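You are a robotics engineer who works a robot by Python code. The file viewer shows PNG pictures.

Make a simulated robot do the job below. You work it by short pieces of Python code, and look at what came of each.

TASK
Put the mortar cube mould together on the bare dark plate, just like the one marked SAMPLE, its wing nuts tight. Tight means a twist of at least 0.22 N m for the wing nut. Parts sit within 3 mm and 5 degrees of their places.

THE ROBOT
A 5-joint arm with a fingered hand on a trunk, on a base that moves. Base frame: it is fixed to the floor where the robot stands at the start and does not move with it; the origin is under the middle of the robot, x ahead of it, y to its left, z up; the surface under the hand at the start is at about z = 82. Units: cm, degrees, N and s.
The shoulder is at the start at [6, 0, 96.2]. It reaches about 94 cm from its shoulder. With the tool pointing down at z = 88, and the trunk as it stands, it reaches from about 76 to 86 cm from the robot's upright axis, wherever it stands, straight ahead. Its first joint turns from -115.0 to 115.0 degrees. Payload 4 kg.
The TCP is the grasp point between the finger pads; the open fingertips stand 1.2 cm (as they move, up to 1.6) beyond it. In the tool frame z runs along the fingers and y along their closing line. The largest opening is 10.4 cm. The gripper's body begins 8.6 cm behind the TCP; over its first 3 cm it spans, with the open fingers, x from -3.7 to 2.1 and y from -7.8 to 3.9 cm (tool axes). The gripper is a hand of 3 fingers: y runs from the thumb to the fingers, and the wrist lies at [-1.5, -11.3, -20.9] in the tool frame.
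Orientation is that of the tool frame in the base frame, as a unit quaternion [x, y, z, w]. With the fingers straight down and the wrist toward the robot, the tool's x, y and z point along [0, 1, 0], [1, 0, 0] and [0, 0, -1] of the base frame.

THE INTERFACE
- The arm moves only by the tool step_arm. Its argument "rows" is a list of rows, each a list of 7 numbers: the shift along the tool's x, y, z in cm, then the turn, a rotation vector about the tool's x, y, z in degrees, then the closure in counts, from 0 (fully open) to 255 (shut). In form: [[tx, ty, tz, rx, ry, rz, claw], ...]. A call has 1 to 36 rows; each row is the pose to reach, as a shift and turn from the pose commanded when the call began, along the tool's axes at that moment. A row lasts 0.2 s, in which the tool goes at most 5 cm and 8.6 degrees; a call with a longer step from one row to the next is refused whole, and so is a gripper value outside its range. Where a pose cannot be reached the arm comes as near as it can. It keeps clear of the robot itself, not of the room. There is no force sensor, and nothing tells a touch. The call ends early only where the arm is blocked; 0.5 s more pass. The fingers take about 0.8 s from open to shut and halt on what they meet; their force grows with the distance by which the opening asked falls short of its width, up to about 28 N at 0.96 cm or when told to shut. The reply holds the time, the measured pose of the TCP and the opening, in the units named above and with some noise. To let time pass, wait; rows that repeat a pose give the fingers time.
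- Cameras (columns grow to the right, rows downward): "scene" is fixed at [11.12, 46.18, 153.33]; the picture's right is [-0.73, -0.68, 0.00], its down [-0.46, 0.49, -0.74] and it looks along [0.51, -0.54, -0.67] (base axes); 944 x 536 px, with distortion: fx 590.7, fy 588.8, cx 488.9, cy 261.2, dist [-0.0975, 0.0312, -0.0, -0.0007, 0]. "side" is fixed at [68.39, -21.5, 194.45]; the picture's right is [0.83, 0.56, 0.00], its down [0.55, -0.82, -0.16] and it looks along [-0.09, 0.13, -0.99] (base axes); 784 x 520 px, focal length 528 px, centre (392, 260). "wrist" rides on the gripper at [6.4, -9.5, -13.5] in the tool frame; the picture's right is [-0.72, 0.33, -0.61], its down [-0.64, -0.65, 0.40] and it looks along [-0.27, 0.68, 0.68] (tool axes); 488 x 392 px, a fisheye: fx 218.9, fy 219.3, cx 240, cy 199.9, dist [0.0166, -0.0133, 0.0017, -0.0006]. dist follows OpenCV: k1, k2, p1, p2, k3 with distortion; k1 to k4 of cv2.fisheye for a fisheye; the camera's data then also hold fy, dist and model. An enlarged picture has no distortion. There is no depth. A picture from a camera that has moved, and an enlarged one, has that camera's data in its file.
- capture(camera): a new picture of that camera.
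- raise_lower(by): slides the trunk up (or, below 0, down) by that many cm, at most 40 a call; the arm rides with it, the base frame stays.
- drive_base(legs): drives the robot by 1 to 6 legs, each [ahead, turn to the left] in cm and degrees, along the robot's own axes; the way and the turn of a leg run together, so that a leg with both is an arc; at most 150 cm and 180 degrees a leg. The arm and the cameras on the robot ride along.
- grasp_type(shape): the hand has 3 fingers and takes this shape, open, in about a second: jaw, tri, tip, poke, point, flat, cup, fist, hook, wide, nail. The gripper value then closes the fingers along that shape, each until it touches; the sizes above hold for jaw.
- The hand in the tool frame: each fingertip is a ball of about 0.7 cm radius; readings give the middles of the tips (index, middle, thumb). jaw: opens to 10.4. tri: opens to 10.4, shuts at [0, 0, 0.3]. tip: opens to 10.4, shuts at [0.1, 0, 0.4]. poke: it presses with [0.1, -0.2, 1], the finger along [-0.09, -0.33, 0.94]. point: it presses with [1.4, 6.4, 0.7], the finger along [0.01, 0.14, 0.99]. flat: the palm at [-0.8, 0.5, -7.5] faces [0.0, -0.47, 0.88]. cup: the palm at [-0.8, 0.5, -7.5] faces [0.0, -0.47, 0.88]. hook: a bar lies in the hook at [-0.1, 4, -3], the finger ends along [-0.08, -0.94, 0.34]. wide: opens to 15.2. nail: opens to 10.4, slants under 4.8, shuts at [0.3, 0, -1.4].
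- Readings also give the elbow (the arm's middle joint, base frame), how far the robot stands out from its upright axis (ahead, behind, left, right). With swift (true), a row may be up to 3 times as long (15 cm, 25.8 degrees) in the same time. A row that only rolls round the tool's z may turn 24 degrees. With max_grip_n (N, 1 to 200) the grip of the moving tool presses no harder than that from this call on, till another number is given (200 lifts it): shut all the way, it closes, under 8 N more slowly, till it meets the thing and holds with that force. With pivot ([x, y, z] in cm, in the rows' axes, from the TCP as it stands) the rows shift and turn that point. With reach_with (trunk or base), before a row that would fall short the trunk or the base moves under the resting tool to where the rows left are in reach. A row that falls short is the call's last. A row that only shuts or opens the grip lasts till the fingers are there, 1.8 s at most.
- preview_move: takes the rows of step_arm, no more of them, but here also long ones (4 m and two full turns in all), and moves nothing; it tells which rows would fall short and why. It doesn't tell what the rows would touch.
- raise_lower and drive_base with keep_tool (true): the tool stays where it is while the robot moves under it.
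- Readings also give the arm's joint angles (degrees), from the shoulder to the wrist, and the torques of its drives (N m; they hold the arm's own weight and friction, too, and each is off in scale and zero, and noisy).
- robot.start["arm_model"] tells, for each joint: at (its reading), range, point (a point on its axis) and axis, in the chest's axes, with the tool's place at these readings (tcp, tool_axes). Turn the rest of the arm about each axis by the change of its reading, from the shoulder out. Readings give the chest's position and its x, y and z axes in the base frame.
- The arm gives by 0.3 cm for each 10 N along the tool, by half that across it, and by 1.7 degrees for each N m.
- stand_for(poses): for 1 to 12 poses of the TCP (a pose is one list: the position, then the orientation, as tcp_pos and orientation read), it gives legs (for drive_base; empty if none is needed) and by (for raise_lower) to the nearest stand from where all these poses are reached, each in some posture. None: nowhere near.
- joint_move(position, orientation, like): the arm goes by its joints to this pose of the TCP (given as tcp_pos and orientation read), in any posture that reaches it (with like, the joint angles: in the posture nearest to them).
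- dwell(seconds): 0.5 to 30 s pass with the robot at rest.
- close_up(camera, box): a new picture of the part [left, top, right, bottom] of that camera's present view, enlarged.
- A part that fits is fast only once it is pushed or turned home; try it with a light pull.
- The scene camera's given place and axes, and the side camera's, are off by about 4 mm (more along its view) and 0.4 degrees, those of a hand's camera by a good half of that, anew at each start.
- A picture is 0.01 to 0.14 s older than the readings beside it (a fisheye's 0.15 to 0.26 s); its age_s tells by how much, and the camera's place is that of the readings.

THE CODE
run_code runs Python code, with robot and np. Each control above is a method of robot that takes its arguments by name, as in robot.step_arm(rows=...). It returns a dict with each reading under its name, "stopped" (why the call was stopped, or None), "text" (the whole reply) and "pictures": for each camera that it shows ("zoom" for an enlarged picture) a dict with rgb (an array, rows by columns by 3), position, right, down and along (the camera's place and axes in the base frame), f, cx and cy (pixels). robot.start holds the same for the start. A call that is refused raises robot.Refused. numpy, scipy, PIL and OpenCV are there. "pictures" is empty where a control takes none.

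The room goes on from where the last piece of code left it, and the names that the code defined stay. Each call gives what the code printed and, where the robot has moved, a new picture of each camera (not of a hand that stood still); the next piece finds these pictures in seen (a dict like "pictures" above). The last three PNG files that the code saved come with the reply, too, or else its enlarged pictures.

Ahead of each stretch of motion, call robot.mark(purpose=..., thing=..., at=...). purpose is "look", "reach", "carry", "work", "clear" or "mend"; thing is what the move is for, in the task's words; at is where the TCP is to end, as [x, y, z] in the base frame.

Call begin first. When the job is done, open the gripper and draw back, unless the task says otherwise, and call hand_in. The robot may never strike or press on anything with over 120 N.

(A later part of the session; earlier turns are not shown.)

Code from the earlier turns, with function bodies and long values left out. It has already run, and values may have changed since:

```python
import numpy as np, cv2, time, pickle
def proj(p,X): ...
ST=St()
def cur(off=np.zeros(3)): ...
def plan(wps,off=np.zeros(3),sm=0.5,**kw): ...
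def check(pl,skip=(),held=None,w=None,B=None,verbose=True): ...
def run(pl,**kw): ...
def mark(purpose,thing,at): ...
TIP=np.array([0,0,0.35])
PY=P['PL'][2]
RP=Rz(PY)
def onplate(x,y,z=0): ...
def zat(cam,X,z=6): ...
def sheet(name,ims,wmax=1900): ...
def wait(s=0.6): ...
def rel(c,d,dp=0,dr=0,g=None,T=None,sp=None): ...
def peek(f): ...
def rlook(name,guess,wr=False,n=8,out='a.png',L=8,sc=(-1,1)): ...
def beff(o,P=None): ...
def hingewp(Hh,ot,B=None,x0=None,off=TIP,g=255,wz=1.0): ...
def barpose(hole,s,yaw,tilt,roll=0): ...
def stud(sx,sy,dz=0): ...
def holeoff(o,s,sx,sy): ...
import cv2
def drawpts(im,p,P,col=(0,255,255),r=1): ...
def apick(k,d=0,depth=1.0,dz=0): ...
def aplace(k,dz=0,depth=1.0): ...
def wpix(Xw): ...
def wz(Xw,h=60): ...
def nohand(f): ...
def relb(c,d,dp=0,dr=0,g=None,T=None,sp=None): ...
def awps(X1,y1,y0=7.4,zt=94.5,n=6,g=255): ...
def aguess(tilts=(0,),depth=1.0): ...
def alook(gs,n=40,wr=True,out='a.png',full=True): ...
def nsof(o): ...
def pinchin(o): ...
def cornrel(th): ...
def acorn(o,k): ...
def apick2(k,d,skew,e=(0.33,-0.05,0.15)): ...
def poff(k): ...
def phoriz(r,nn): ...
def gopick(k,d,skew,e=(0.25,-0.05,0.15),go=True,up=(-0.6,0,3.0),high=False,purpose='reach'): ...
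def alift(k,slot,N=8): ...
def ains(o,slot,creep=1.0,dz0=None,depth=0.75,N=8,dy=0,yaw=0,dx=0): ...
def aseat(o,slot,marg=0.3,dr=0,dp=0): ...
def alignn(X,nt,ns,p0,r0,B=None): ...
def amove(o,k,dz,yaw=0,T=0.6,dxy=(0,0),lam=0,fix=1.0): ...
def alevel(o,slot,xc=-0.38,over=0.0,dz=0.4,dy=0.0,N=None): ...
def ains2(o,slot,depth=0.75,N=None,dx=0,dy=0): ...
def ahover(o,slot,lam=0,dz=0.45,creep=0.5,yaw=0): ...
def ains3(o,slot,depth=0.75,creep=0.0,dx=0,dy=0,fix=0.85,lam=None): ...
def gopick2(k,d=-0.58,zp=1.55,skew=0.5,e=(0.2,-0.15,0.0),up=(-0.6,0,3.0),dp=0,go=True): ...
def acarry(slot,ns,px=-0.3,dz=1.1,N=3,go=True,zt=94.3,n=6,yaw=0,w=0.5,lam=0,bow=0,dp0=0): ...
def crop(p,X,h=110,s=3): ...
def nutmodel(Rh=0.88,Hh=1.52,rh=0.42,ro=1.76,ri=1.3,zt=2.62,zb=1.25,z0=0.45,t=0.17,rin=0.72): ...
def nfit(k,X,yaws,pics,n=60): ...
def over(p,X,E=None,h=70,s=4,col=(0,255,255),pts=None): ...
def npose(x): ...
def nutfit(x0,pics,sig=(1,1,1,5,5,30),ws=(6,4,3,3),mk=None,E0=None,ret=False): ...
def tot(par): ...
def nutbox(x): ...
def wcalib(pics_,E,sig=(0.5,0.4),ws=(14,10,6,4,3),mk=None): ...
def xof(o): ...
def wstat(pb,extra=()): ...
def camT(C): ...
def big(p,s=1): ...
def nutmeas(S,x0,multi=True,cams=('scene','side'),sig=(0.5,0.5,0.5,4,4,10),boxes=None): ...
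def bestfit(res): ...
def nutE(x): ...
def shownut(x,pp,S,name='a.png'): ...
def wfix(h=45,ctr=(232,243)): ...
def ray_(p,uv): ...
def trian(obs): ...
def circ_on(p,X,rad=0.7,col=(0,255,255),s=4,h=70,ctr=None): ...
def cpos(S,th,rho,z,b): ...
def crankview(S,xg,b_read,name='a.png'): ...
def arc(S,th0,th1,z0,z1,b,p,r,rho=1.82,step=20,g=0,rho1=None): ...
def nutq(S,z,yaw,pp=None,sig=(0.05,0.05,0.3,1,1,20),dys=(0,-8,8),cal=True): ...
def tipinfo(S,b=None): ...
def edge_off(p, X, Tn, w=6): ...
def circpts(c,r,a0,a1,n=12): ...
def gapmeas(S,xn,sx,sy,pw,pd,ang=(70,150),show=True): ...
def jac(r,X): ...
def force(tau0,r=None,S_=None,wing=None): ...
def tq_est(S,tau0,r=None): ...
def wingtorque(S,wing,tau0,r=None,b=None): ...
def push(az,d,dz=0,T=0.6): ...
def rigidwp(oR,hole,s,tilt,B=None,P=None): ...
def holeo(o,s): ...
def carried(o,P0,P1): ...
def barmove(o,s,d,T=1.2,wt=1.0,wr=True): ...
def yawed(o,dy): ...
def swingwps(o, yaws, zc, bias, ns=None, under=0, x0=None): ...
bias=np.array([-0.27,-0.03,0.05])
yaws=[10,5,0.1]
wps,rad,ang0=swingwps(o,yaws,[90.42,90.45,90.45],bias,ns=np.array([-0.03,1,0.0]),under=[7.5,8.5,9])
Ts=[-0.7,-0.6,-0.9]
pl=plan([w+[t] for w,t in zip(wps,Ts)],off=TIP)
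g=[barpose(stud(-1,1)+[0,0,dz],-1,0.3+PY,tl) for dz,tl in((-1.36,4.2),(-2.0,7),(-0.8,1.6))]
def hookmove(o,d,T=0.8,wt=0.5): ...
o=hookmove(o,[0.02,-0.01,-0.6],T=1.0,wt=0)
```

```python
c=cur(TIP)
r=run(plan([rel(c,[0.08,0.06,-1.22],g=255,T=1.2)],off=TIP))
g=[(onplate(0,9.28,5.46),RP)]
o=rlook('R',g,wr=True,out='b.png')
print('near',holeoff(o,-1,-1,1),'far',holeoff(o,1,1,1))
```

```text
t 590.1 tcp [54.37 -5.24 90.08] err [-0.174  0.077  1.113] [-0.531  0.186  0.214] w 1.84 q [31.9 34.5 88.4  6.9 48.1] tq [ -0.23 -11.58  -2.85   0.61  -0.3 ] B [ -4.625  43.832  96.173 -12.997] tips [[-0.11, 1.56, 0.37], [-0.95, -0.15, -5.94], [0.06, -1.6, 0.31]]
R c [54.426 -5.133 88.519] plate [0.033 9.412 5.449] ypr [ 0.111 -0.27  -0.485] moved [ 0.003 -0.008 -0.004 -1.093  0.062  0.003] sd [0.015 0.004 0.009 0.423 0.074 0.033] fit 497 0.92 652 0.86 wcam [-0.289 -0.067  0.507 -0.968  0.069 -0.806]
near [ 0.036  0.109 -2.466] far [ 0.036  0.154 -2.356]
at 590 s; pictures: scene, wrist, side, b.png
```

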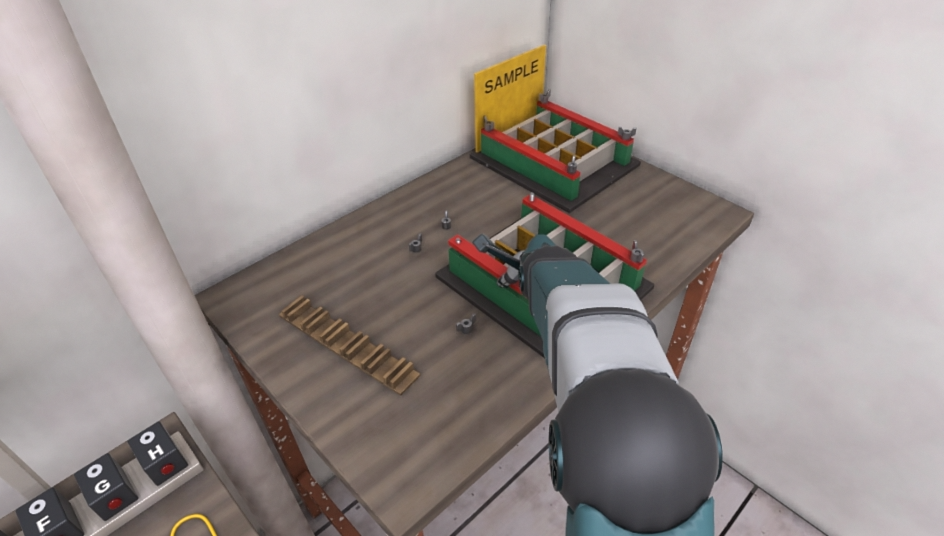

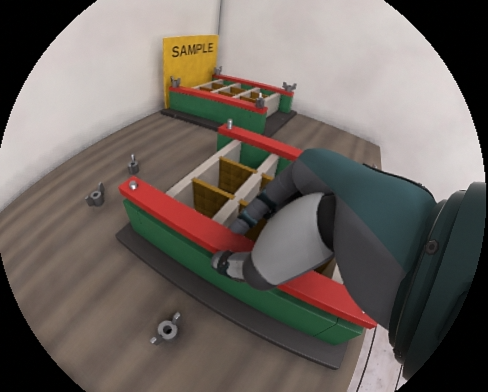

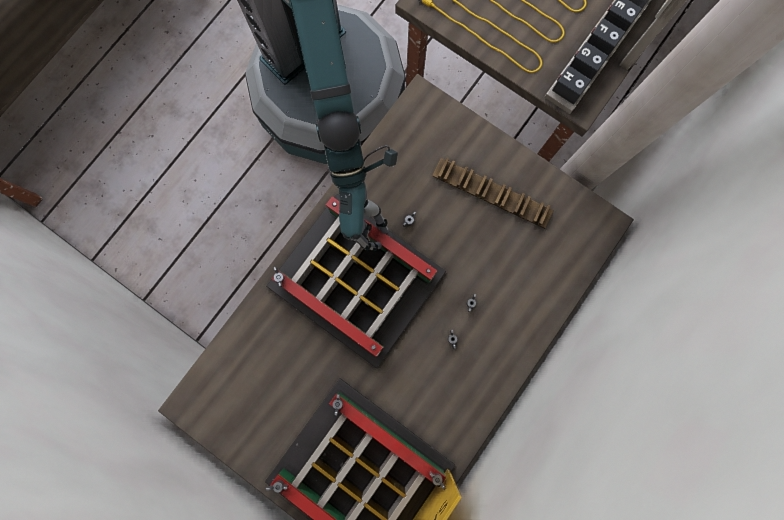

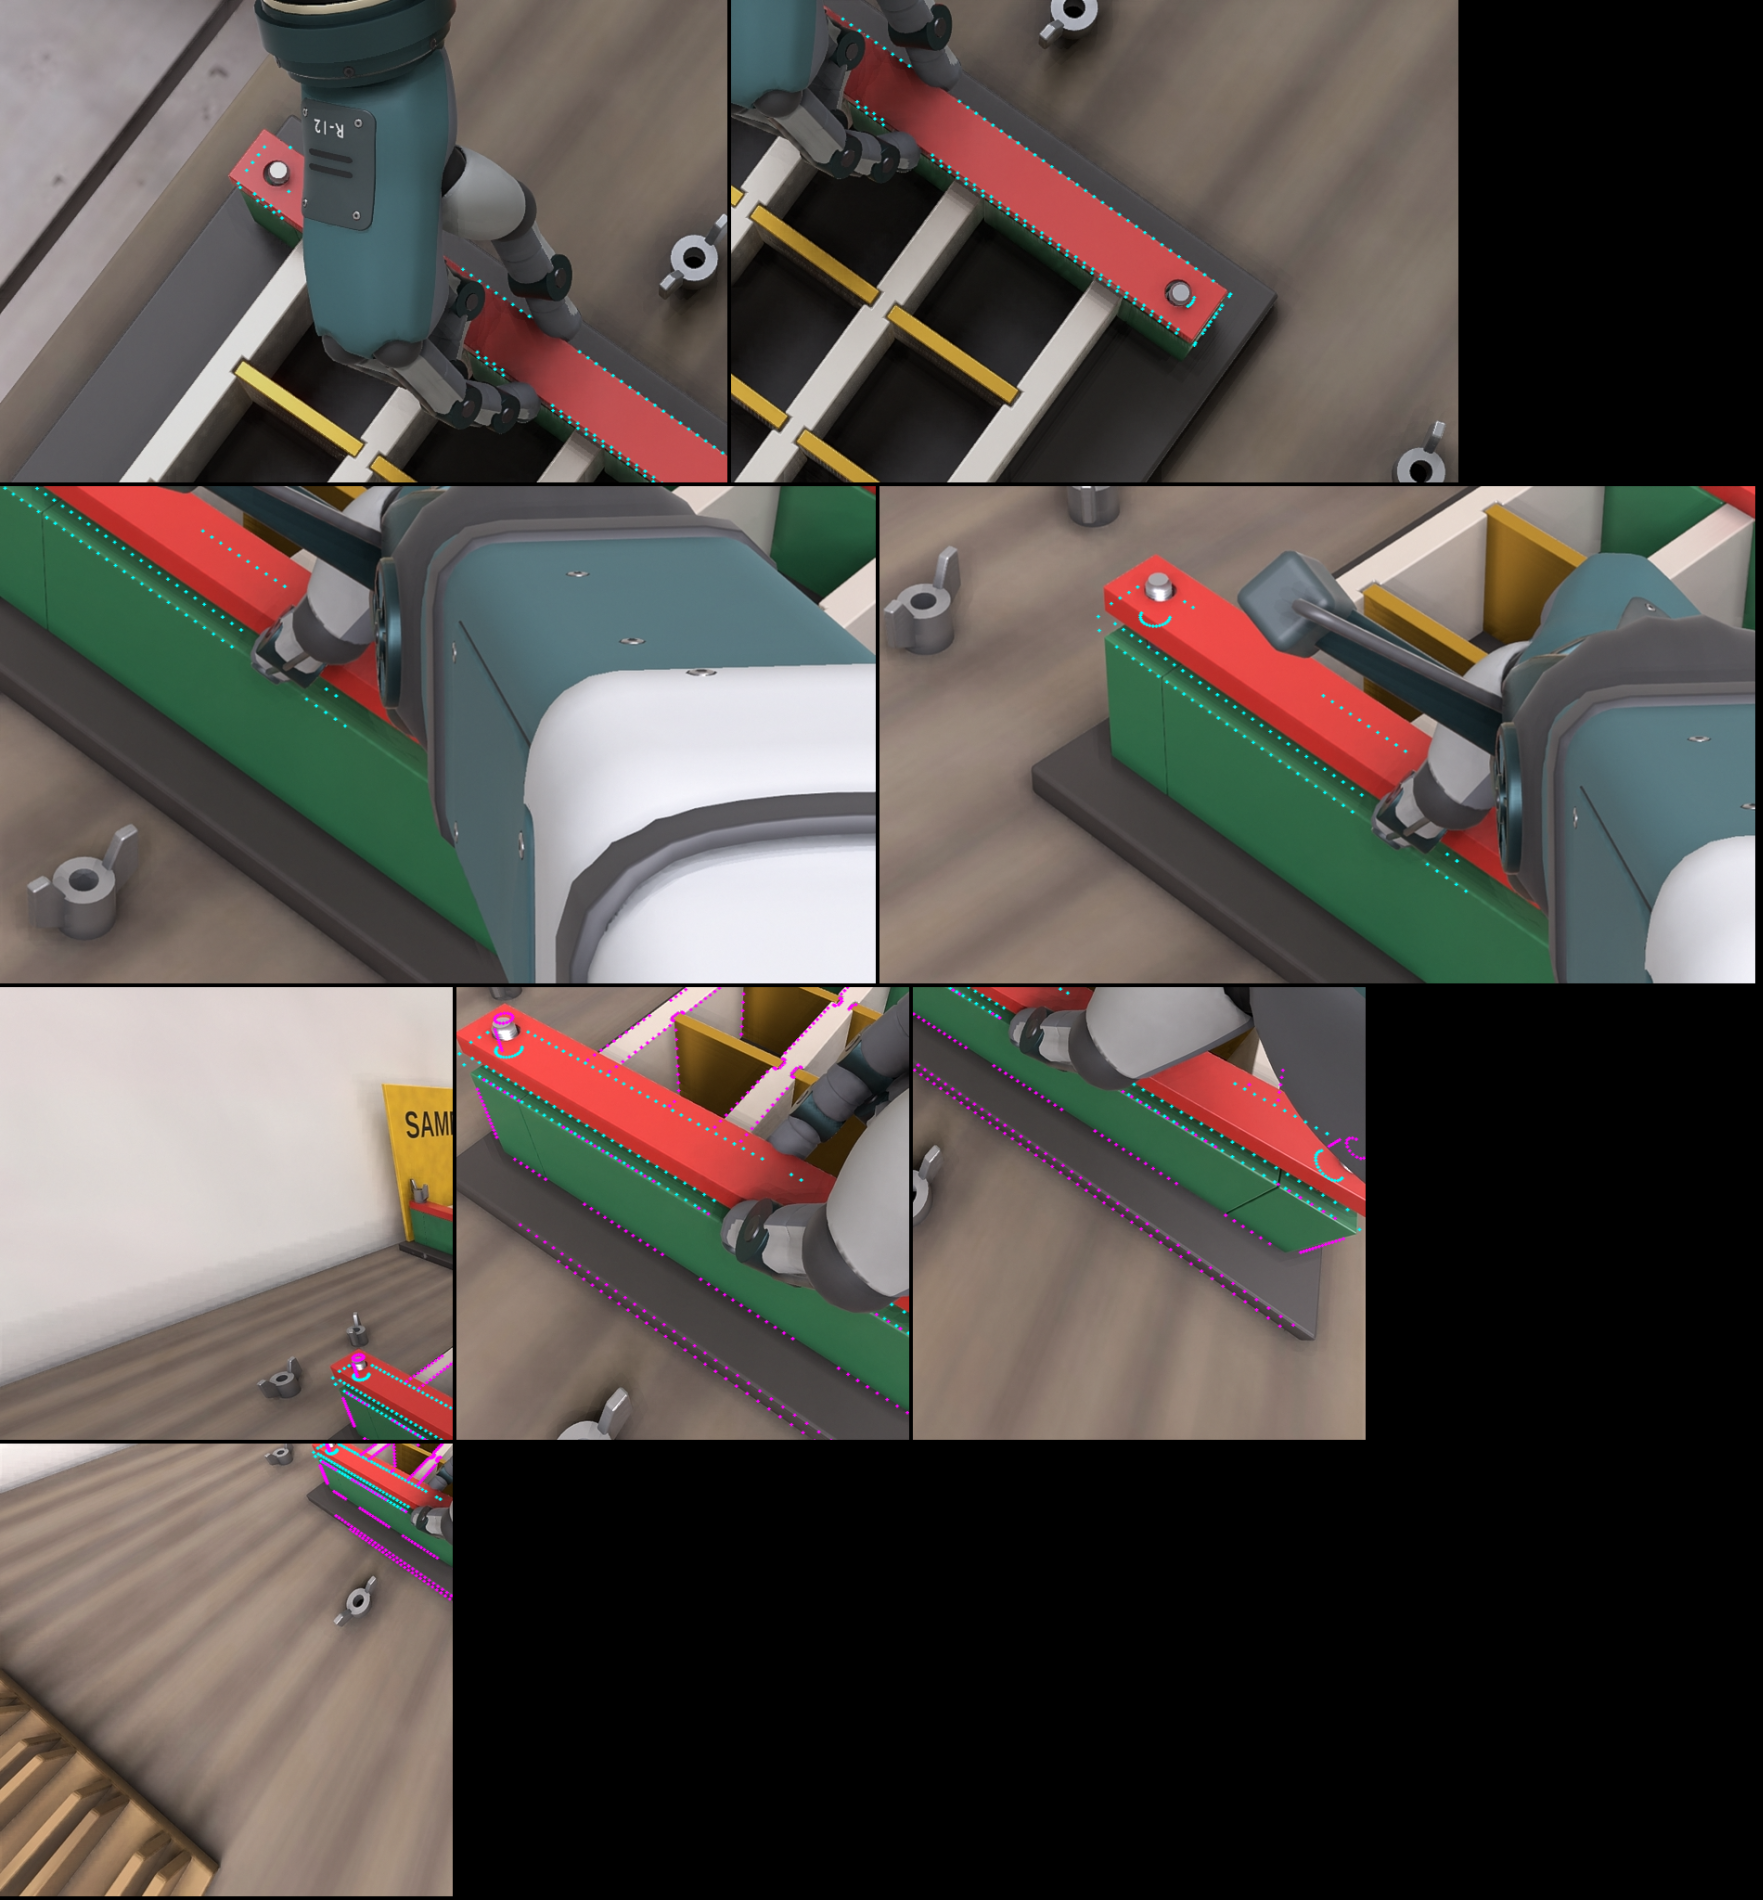

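```python
g=[barpose(stud(-1,1)+RP@np.array([-0.09,-0.05,-1.4]),-1,PY,tl) for tl in(0,0.5)]
o=rlook('R',g,wr=True,out='b.png')
print('near',holeoff(o,-1,-1,1),'far',holeoff(o,1,1,1))
pF=zat('scene',stud(1,1)-[0,0,1]); pN=zat('side',stud(-1,1)); pF2=zat('side',stud(1,1)); pR=zat('scene',stud(1,-1)-[0,0,1]); wF=wz(stud(1,1)-[0,0,1],25)
def crop(p,X,h,s):
    uv=np.ravel(proj(p,np.array(X)[None]))[:2]; x0,y0=int(max(0,uv[0]-h)),int(max(0,uv[1]-h))
    return cv2.resize(p['rgb'][y0:y0+2*h,x0:x0+2*h],None,fx=s,fy=s,interpolation=cv2.INTER_CUBIC)
sheet('a.png',[crop(pF,stud(1,1)-[0,0,1],60,5),crop(pR,stud(1,-1)-[0,0,1],60,5),crop(wF,stud(1,1)-[0,0,1],100,3),crop(pN,stud(-1,1),40,7),crop(pF2,stud(1,1),40,7)])
```

```text
R c [54.269 -5.283 89.545] plate [-0.117  9.256  6.475] ypr [ 0.165 -0.15  -0.214] moved [ 0.001 -0.032  0.222  1.421 -0.053  0.022] sd [0.009 0.003 0.009 0.222 0.065 0.027] fit 666 0.98 599 0.89 wcam [-0.235  0.427  0.195  0.238  0.486 -0.042]
near [-0.116 -0.057 -1.415] far [-0.116  0.011 -1.354]
at 590 s; pictures: b.png, a.png
```

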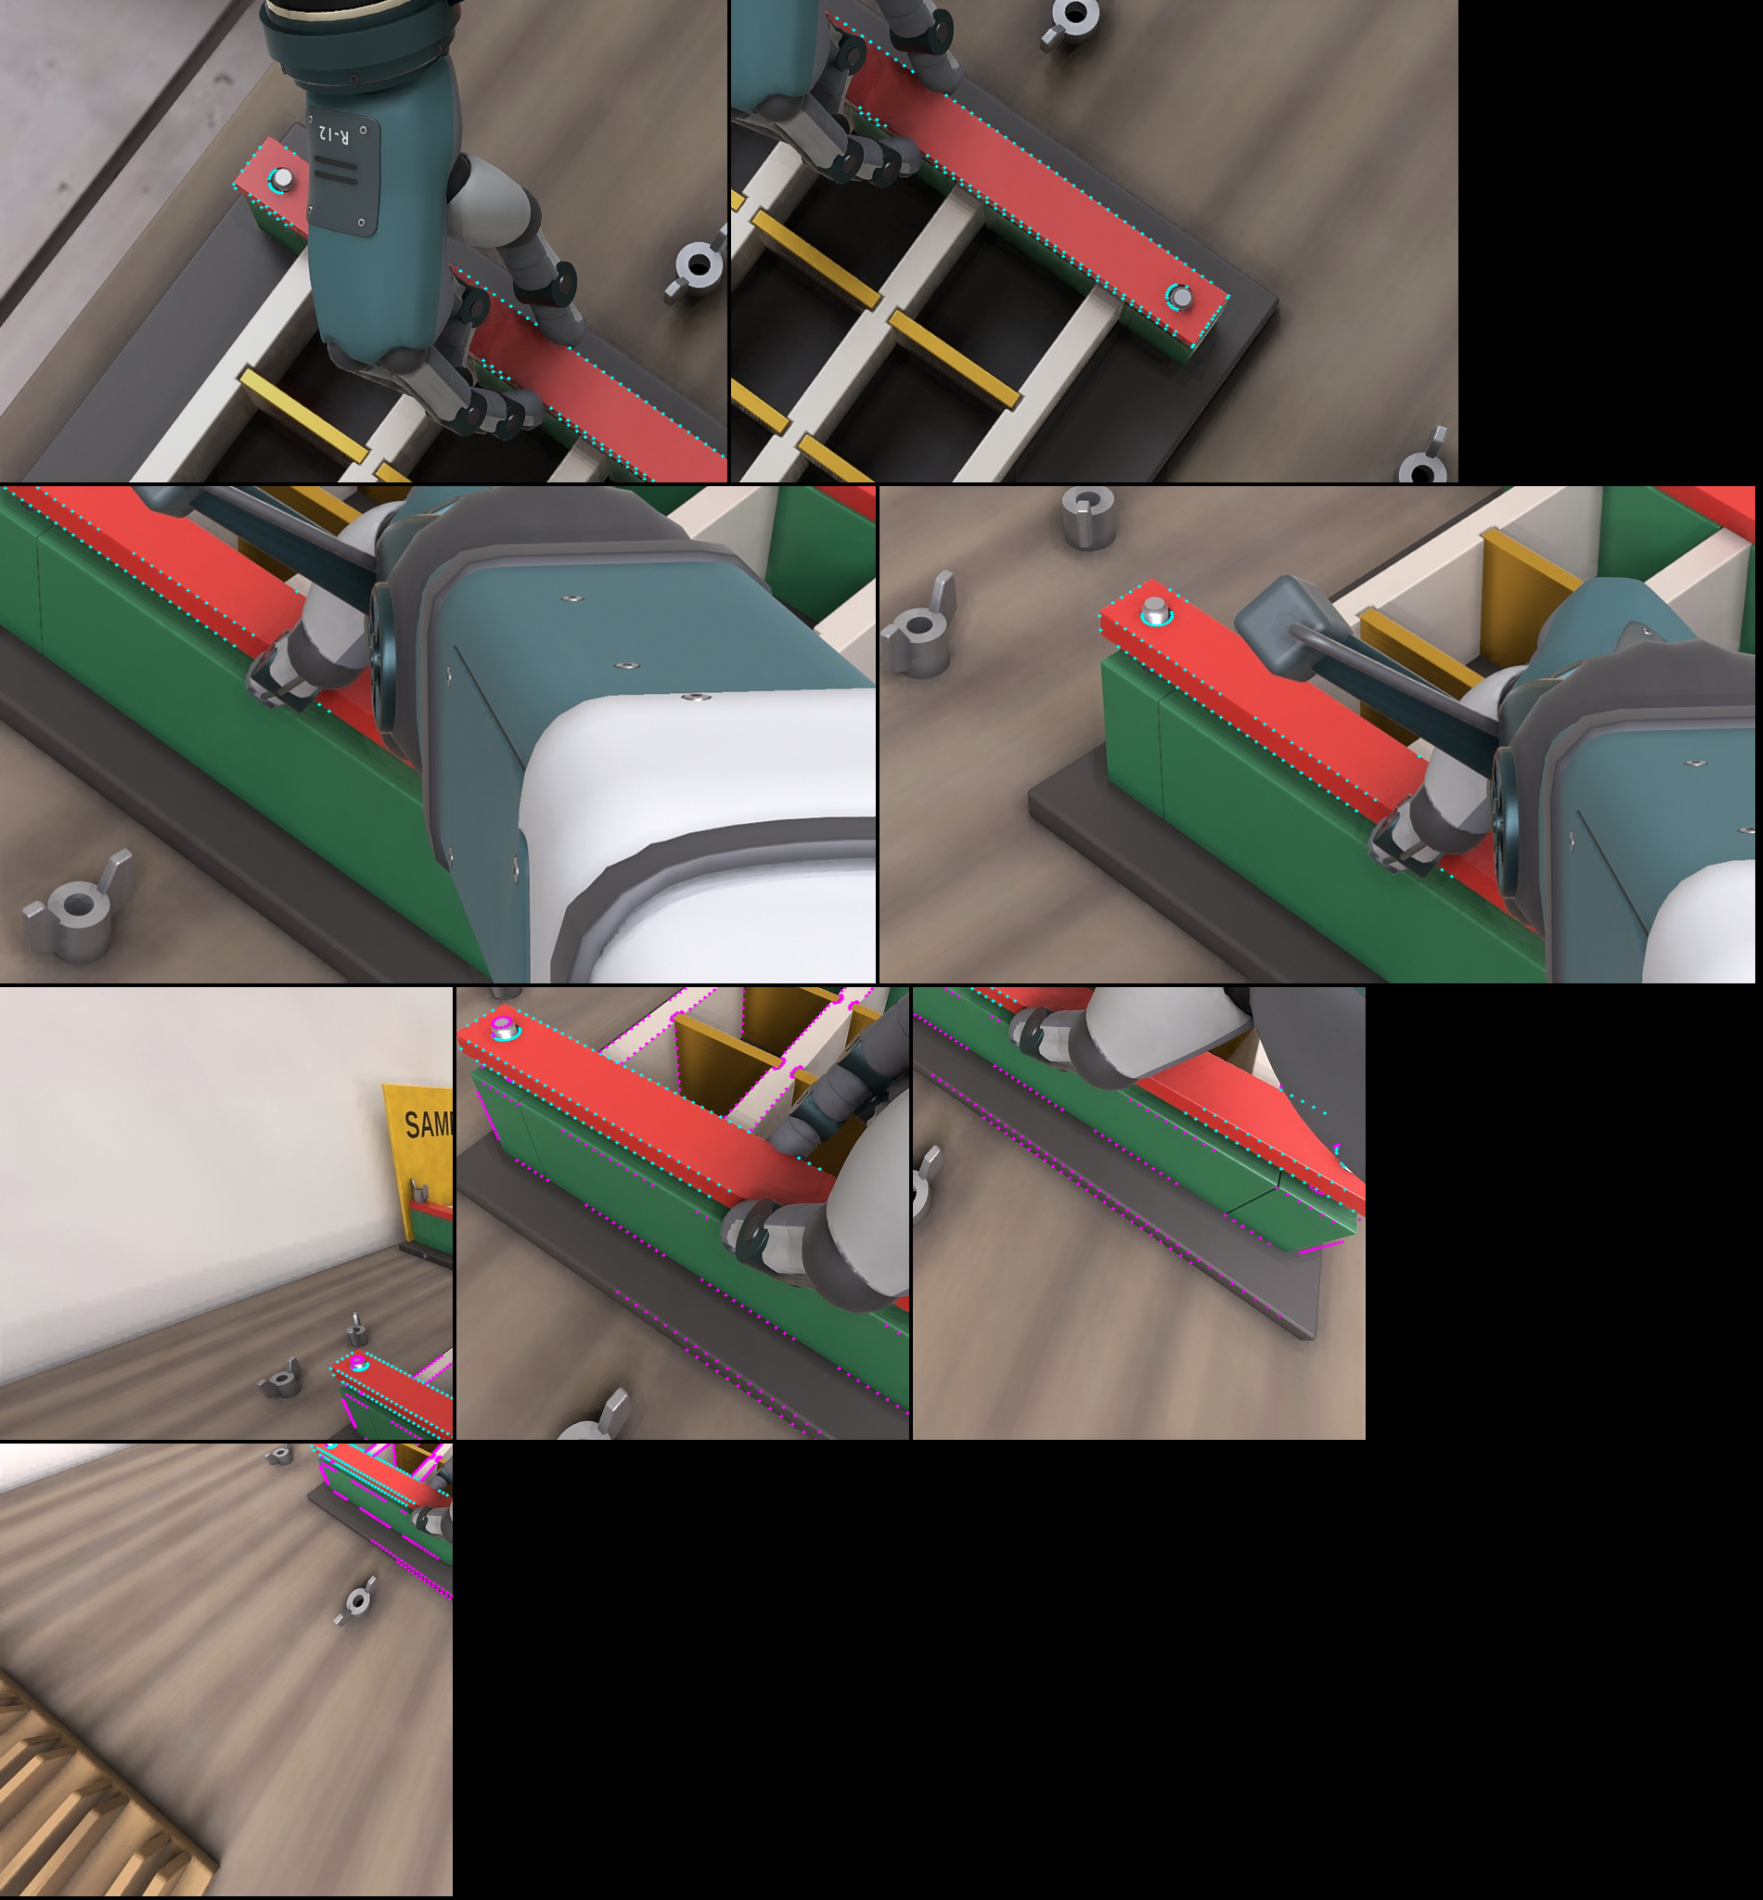

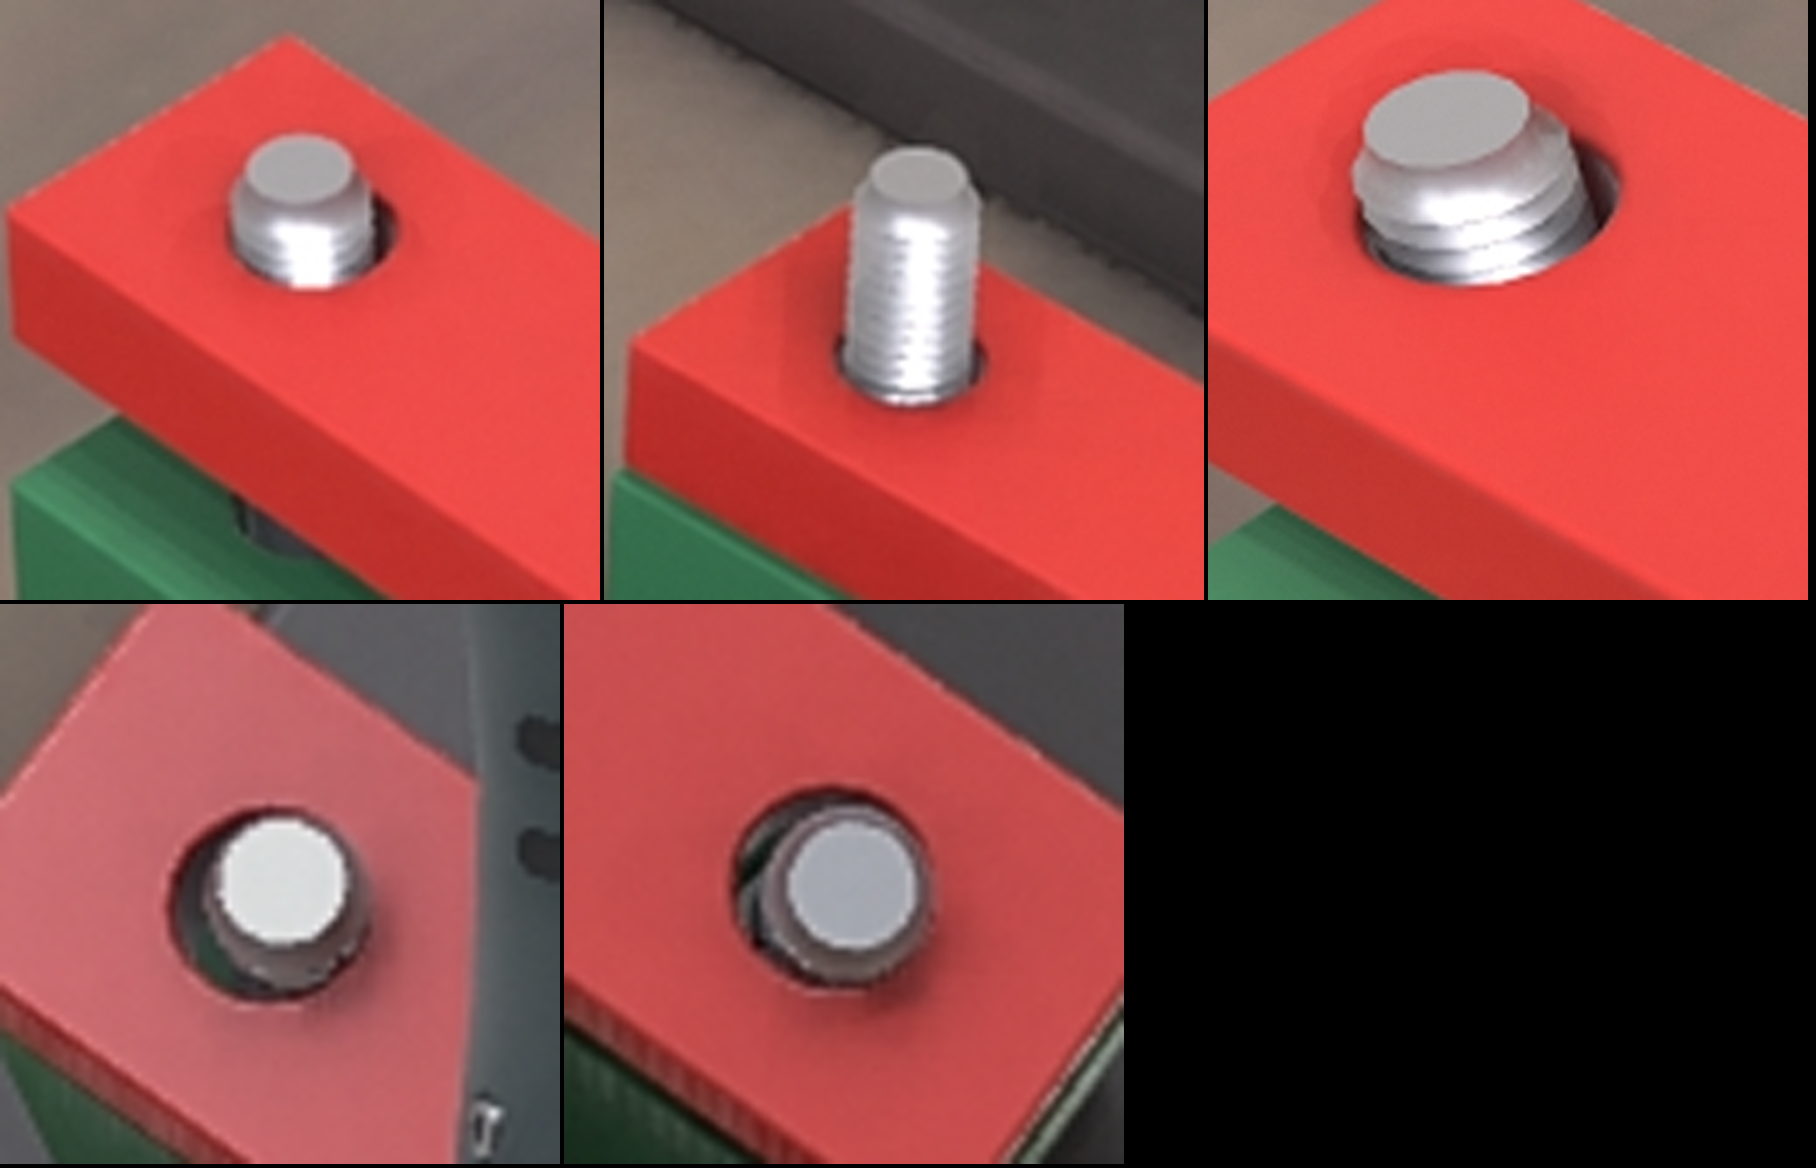

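```python
tb=np.array([0.45,-22.0,-10.2,-1.7,0.1])
force(tb)
c=cur(TIP)
r=run(plan([rel(c,[0.03,0.0,0.85],g=255,T=0.6),rel(c,[0.25,0.02,0.8],g=255,T=0.8)],off=TIP))
force(tb)
def barlook(zs):
    g=[barpose(stud(-1,1)+RP@np.array([-0.04,-0.03,zn]),-1,PY,np.degrees((zf-zn)/23.38)) for zn,zf in zs]
    o=rlook('R',g,wr=True,out='b.png')
    print('near',holeoff(o,-1,-1,1),'far',holeoff(o,1,1,1))
    pF=zat('scene',stud(1,1)-[0,0,1]); pN=zat('side',stud(-1,1)); pF2=zat('side',stud(1,1))
    sheet('b.png',[crop(pF,stud(1,1)-[0,0,1],60,5),crop(pN,stud(-1,1),40,7),crop(pF2,stud(1,1),40,7)])
    return o
o=barlook([(-1.4,-1.36),(-1.6,-1.6),(-1.4,-1.8),(-1.8,-1.4)])
```

```text
F [  2.5  -1.2 -15.4] res [-0.08 -0.6   0.42 -0.14 -0.1 ]
t 592.3 tcp [54.46 -5.31 89.98] err [-0.335 -0.003  0.213] [-0.114  0.472  0.201] w 1.88 q [31.8 34.6 87.9  7.8 48.2] tq [  0.12 -22.6  -10.96  -2.27   0.2 ] B [ -4.625  43.832  96.174 -12.997] tips [[0.18, 1.52, 0.37], [-0.95, -0.15, -5.94], [0.03, -1.71, 0.33]]
F [ 2.7 -1.8  0. ] res [ 0.02 -0.38  0.28 -0.05  0.03]
R c [54.429 -5.245 89.306] plate [0.041 9.301 6.236] ypr [ 0.282  1.192 -1.456] moved [-0.017  0.01  -0.038  0.977 -0.206 -0.034] sd [0.008 0.003 0.008 0.212 0.058 0.025] fit 704 0.98 529 0.92 wcam [-0.343  0.222  0.276  0.2    0.553 -0.076]
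near [ 0.034 -0.046 -1.381] far [ 0.028  0.069 -1.867]
at 592 s; pictures: scene, wrist, side, b.png
```

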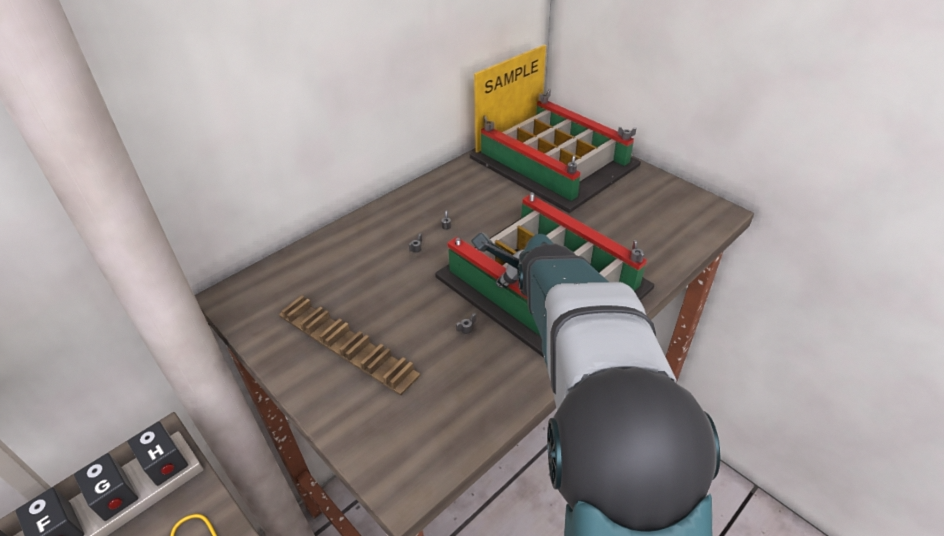

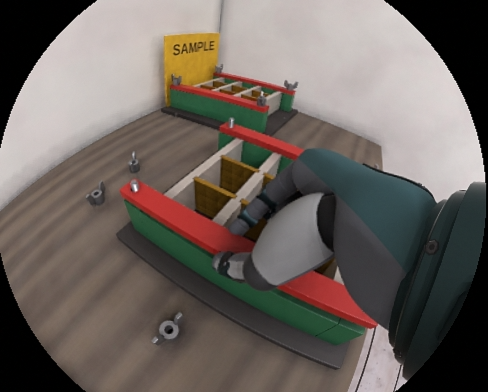

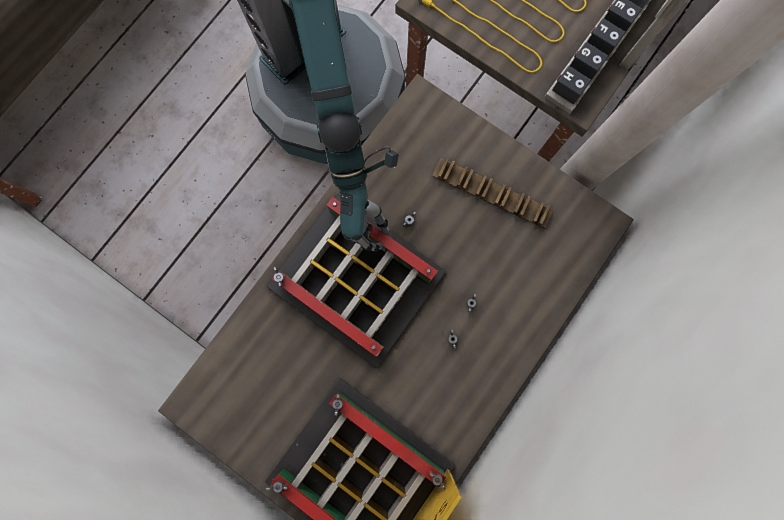

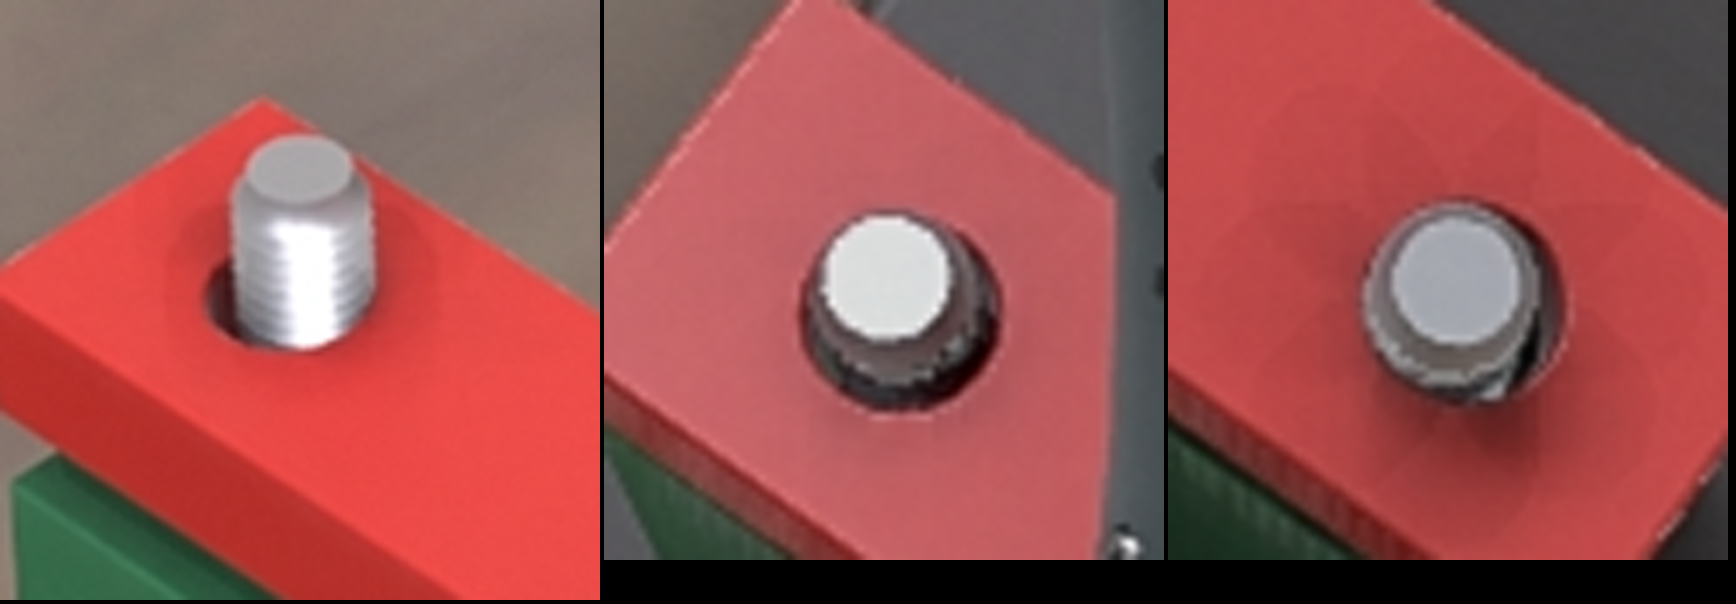

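```python
print(ST.cmd, ST.g)
print(cur())
print(o)
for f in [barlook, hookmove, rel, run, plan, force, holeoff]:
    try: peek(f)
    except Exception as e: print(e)
```

```text
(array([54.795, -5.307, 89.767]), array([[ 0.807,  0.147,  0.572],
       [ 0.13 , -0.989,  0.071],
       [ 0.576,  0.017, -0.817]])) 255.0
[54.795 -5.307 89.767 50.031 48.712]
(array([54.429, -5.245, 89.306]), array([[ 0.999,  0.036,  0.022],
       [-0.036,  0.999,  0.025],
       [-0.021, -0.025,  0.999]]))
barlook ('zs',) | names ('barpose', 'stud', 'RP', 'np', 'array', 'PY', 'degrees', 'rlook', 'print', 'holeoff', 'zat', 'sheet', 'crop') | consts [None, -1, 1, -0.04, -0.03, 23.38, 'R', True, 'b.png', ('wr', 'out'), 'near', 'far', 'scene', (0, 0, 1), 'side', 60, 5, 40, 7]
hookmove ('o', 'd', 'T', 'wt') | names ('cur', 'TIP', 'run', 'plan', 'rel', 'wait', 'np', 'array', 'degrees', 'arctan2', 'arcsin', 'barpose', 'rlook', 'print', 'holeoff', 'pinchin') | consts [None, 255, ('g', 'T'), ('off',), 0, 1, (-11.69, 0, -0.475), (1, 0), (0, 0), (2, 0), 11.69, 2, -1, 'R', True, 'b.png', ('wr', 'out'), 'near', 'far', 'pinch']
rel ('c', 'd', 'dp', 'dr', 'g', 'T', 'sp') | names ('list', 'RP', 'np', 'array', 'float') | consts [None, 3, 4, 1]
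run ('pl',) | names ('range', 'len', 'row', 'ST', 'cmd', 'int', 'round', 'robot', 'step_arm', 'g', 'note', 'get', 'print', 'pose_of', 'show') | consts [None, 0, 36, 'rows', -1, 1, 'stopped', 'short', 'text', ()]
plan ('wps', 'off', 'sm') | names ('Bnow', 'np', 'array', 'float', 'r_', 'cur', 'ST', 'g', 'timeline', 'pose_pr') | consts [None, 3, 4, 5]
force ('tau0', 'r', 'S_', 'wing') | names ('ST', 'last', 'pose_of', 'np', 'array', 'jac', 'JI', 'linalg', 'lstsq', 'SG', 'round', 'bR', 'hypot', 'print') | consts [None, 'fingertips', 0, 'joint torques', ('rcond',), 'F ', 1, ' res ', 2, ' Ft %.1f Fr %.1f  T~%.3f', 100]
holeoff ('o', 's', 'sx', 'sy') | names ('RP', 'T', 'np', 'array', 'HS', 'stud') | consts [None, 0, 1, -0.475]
at 592 s; pictures: none, as the robot has not moved
```

```python
res=barlook([(-1.38,-1.87),(-1.38,-1.5),(-1.6,-2.0)])
print(res)
print(force(tb))
```

```text
R c [54.431 -5.245 89.304] plate [0.043 9.3   6.234] ypr [ 0.29   1.189 -1.466] moved [-0.014  0.014 -0.046  0.946 -0.187 -0.023] sd [0.009 0.003 0.008 0.212 0.059 0.025] fit 702 0.99 548 0.92 wcam [-0.341  0.211  0.27   0.185  0.535 -0.088]
near [ 0.036 -0.048 -1.383] far [ 0.03   0.07  -1.869]
(array([54.431, -5.245, 89.304]), array([[ 0.999,  0.035,  0.022],
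       [-0.036,  0.999,  0.025],
       [-0.021, -0.026,  0.999]]))
F [ 2.7 -1.8  0. ] res [ 0.02 -0.38  0.28 -0.05  0.03]
[ 2.697 -1.816  0.02 ]
at 592 s; pictures: b.png
```

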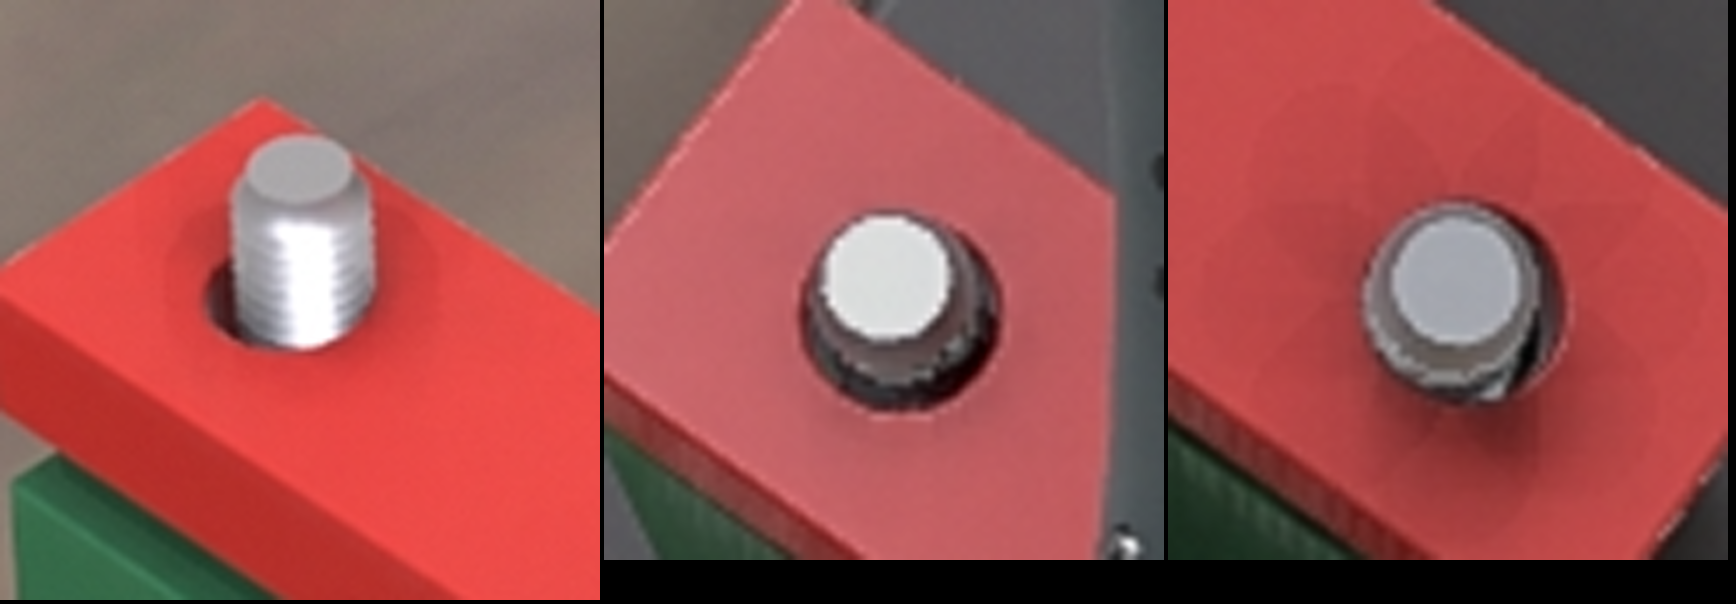

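```python
c=cur(TIP)
mark('carry','red clamp bar onto the left studs',[c[0],c[1],c[2]-0.8])
pl=plan([rel(c,(-0.09,0.12,-0.12),g=255,T=0.6)],off=TIP)
run(pl)
wait(0.5)
print(force(tb))
res=barlook([(-1.38,-1.95),(-1.8,-2.0),(-1.6,-2.0)])
```

```text
t 593.6 tcp [54.42 -5.27 89.98] err [-0.29  -0.086  0.333] [-0.222  0.429  0.152] w 1.54 q [31.8 34.5 88.1  7.6 48.1] tq [ -1.51 -21.63  -9.84  -1.79   0.11] B [ -4.626  43.831  96.174 -12.997] tips [[0.23, 1.62, 0.45], [-0.95, -0.15, -5.94], [-0.01, -1.59, 0.3]]
t 594.1 tcp [54.51 -5.2  89.9 ] err [-0.2   -0.016  0.253] [-0.148  0.436  0.295] w 1.5 q [31.8 34.5 88.1  7.6 48.1] tq [ -1.44 -21.18  -9.83  -1.73   0.13] B [ -4.626  43.831  96.174 -12.997] tips [[0.23, 1.62, 0.45], [-0.95, -0.15, -5.94], [-0.01, -1.59, 0.3]]
F [ 3.2  0.6 -1.6] res [ 0.01 -0.22  0.16 -0.03  0.02]
[ 3.199  0.608 -1.586]
R c [54.427 -5.253 89.303] plate [0.04  9.292 6.233] ypr [ 0.32   1.167 -0.442] moved [-0.005  0.002 -0.012  0.294 -0.007  0.001] sd [0.009 0.003 0.008 0.215 0.06  0.025] fit 680 0.99 553 0.88 wcam [-0.399  0.283  0.265  0.339  0.565 -0.01 ]
near [ 0.033 -0.054 -1.389] far [ 0.027  0.077 -1.865]
at 594 s; pictures: scene, wrist, side, b.png
```

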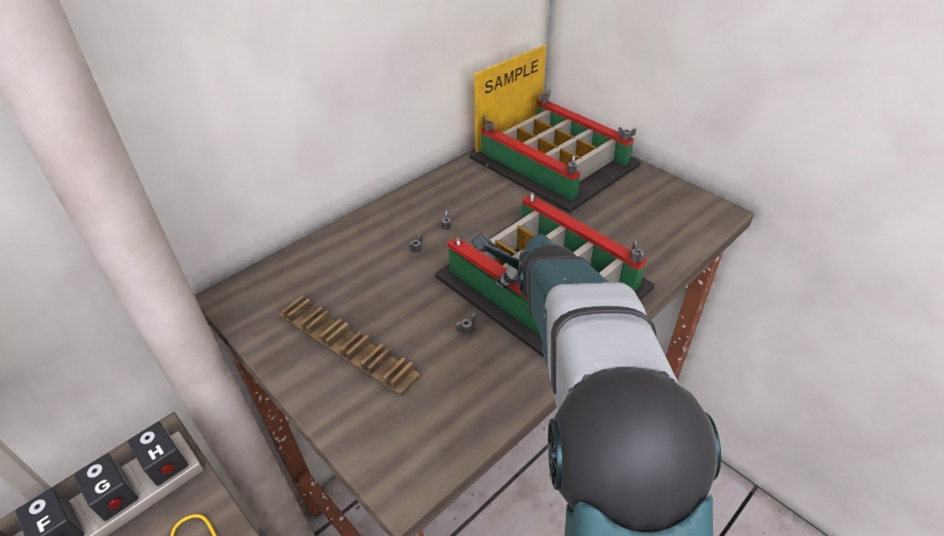

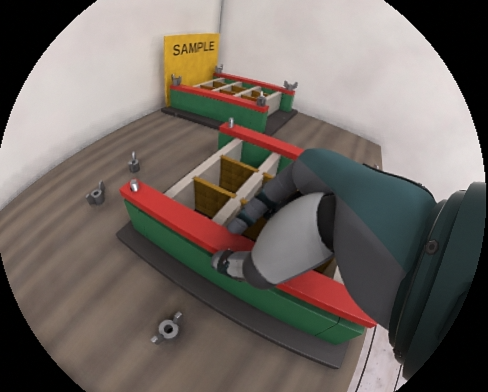

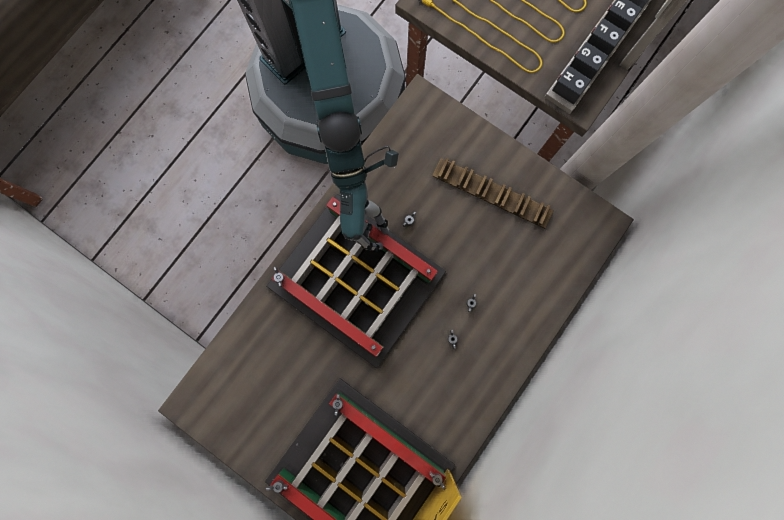

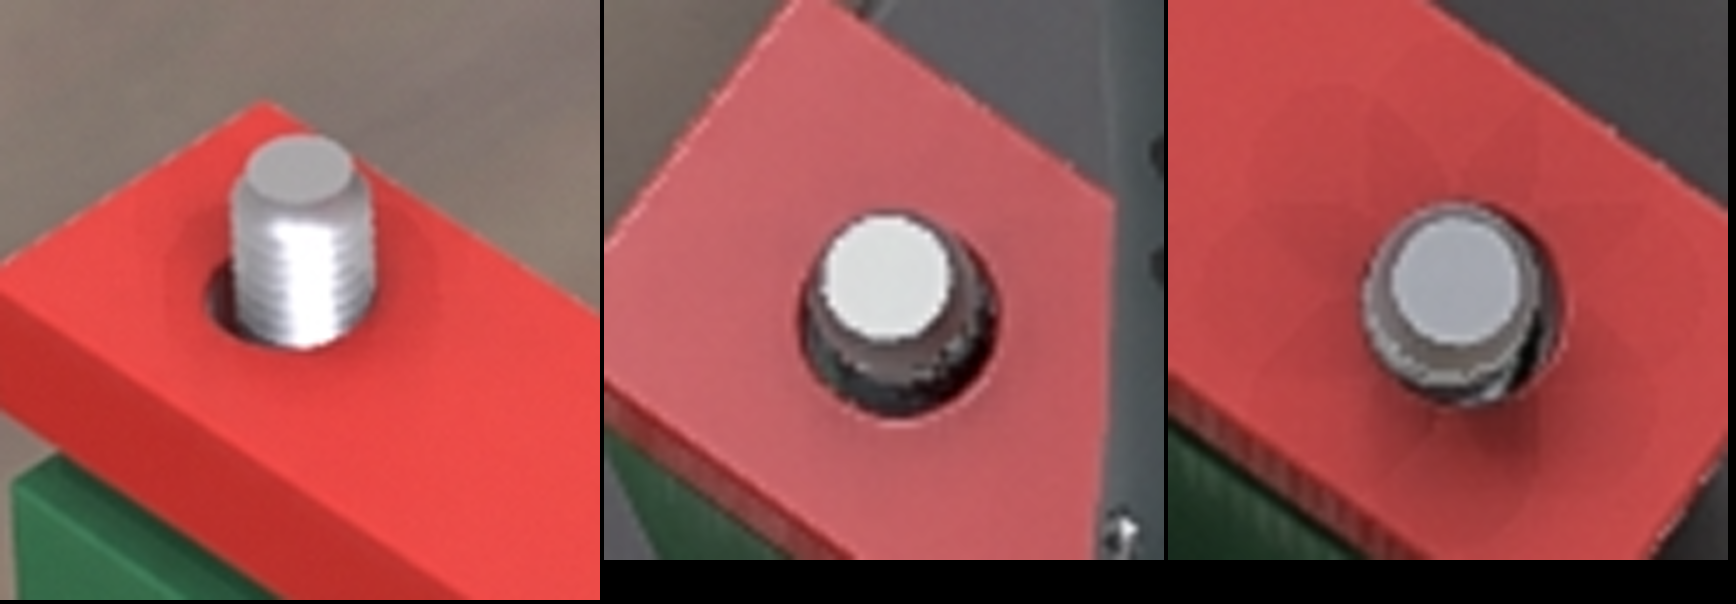

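```python
c=cur(TIP)
pl=plan([rel(c,(-0.06,0.2,-0.03),g=255,T=0.6)],off=TIP)
run(pl)
wait(0.5)
print(force(tb))
res=barlook([(-1.38,-1.95),(-1.8,-2.0),(-1.6,-2.0)])
```

```text
t 595.4 tcp [54.54 -5.1  89.91] err [-0.118 -0.118  0.293] [-0.158  0.579  0.202] w 1.74 q [31.6 34.4 88.5  7.2 48.1] tq [ -2.54 -22.05  -9.87  -1.65   0.21] B [ -4.627  43.831  96.175 -12.997] tips [[-0.01, 1.67, 0.36], [-0.95, -0.15, -5.94], [0.14, -1.51, 0.34]]
t 595.9 tcp [54.54 -5.1  89.91] err [-0.118 -0.118  0.293] [-0.158  0.579  0.202] w 1.74 q [31.6 34.4 88.5  7.2 48.1] tq [ -2.33 -22.11  -9.75  -1.6    0.18] B [ -4.627  43.831  96.175 -12.997] tips [[-0.01, 1.67, 0.36], [-0.95, -0.15, -5.94], [0.14, -1.51, 0.34]]
F [ 2.4  3.1 -0.2] res [ 0.04 -0.26  0.21 -0.01  0.08]
[ 2.356  3.094 -0.163]
R c [54.429 -5.192 89.153] plate [0.039 9.353 6.083] ypr [-0.042  0.512  0.417] moved [ 0.014 -0.008  0.032 -0.051  0.111  0.016] sd [0.009 0.004 0.009 0.221 0.066 0.03 ] fit 674 0.99 570 0.88 wcam [-0.315  0.298  0.259  0.308  0.562 -0.023]
near [ 0.035  0.089 -1.673] far [ 0.034  0.072 -1.882]
at 596 s; pictures: scene, wrist, side, b.png
```

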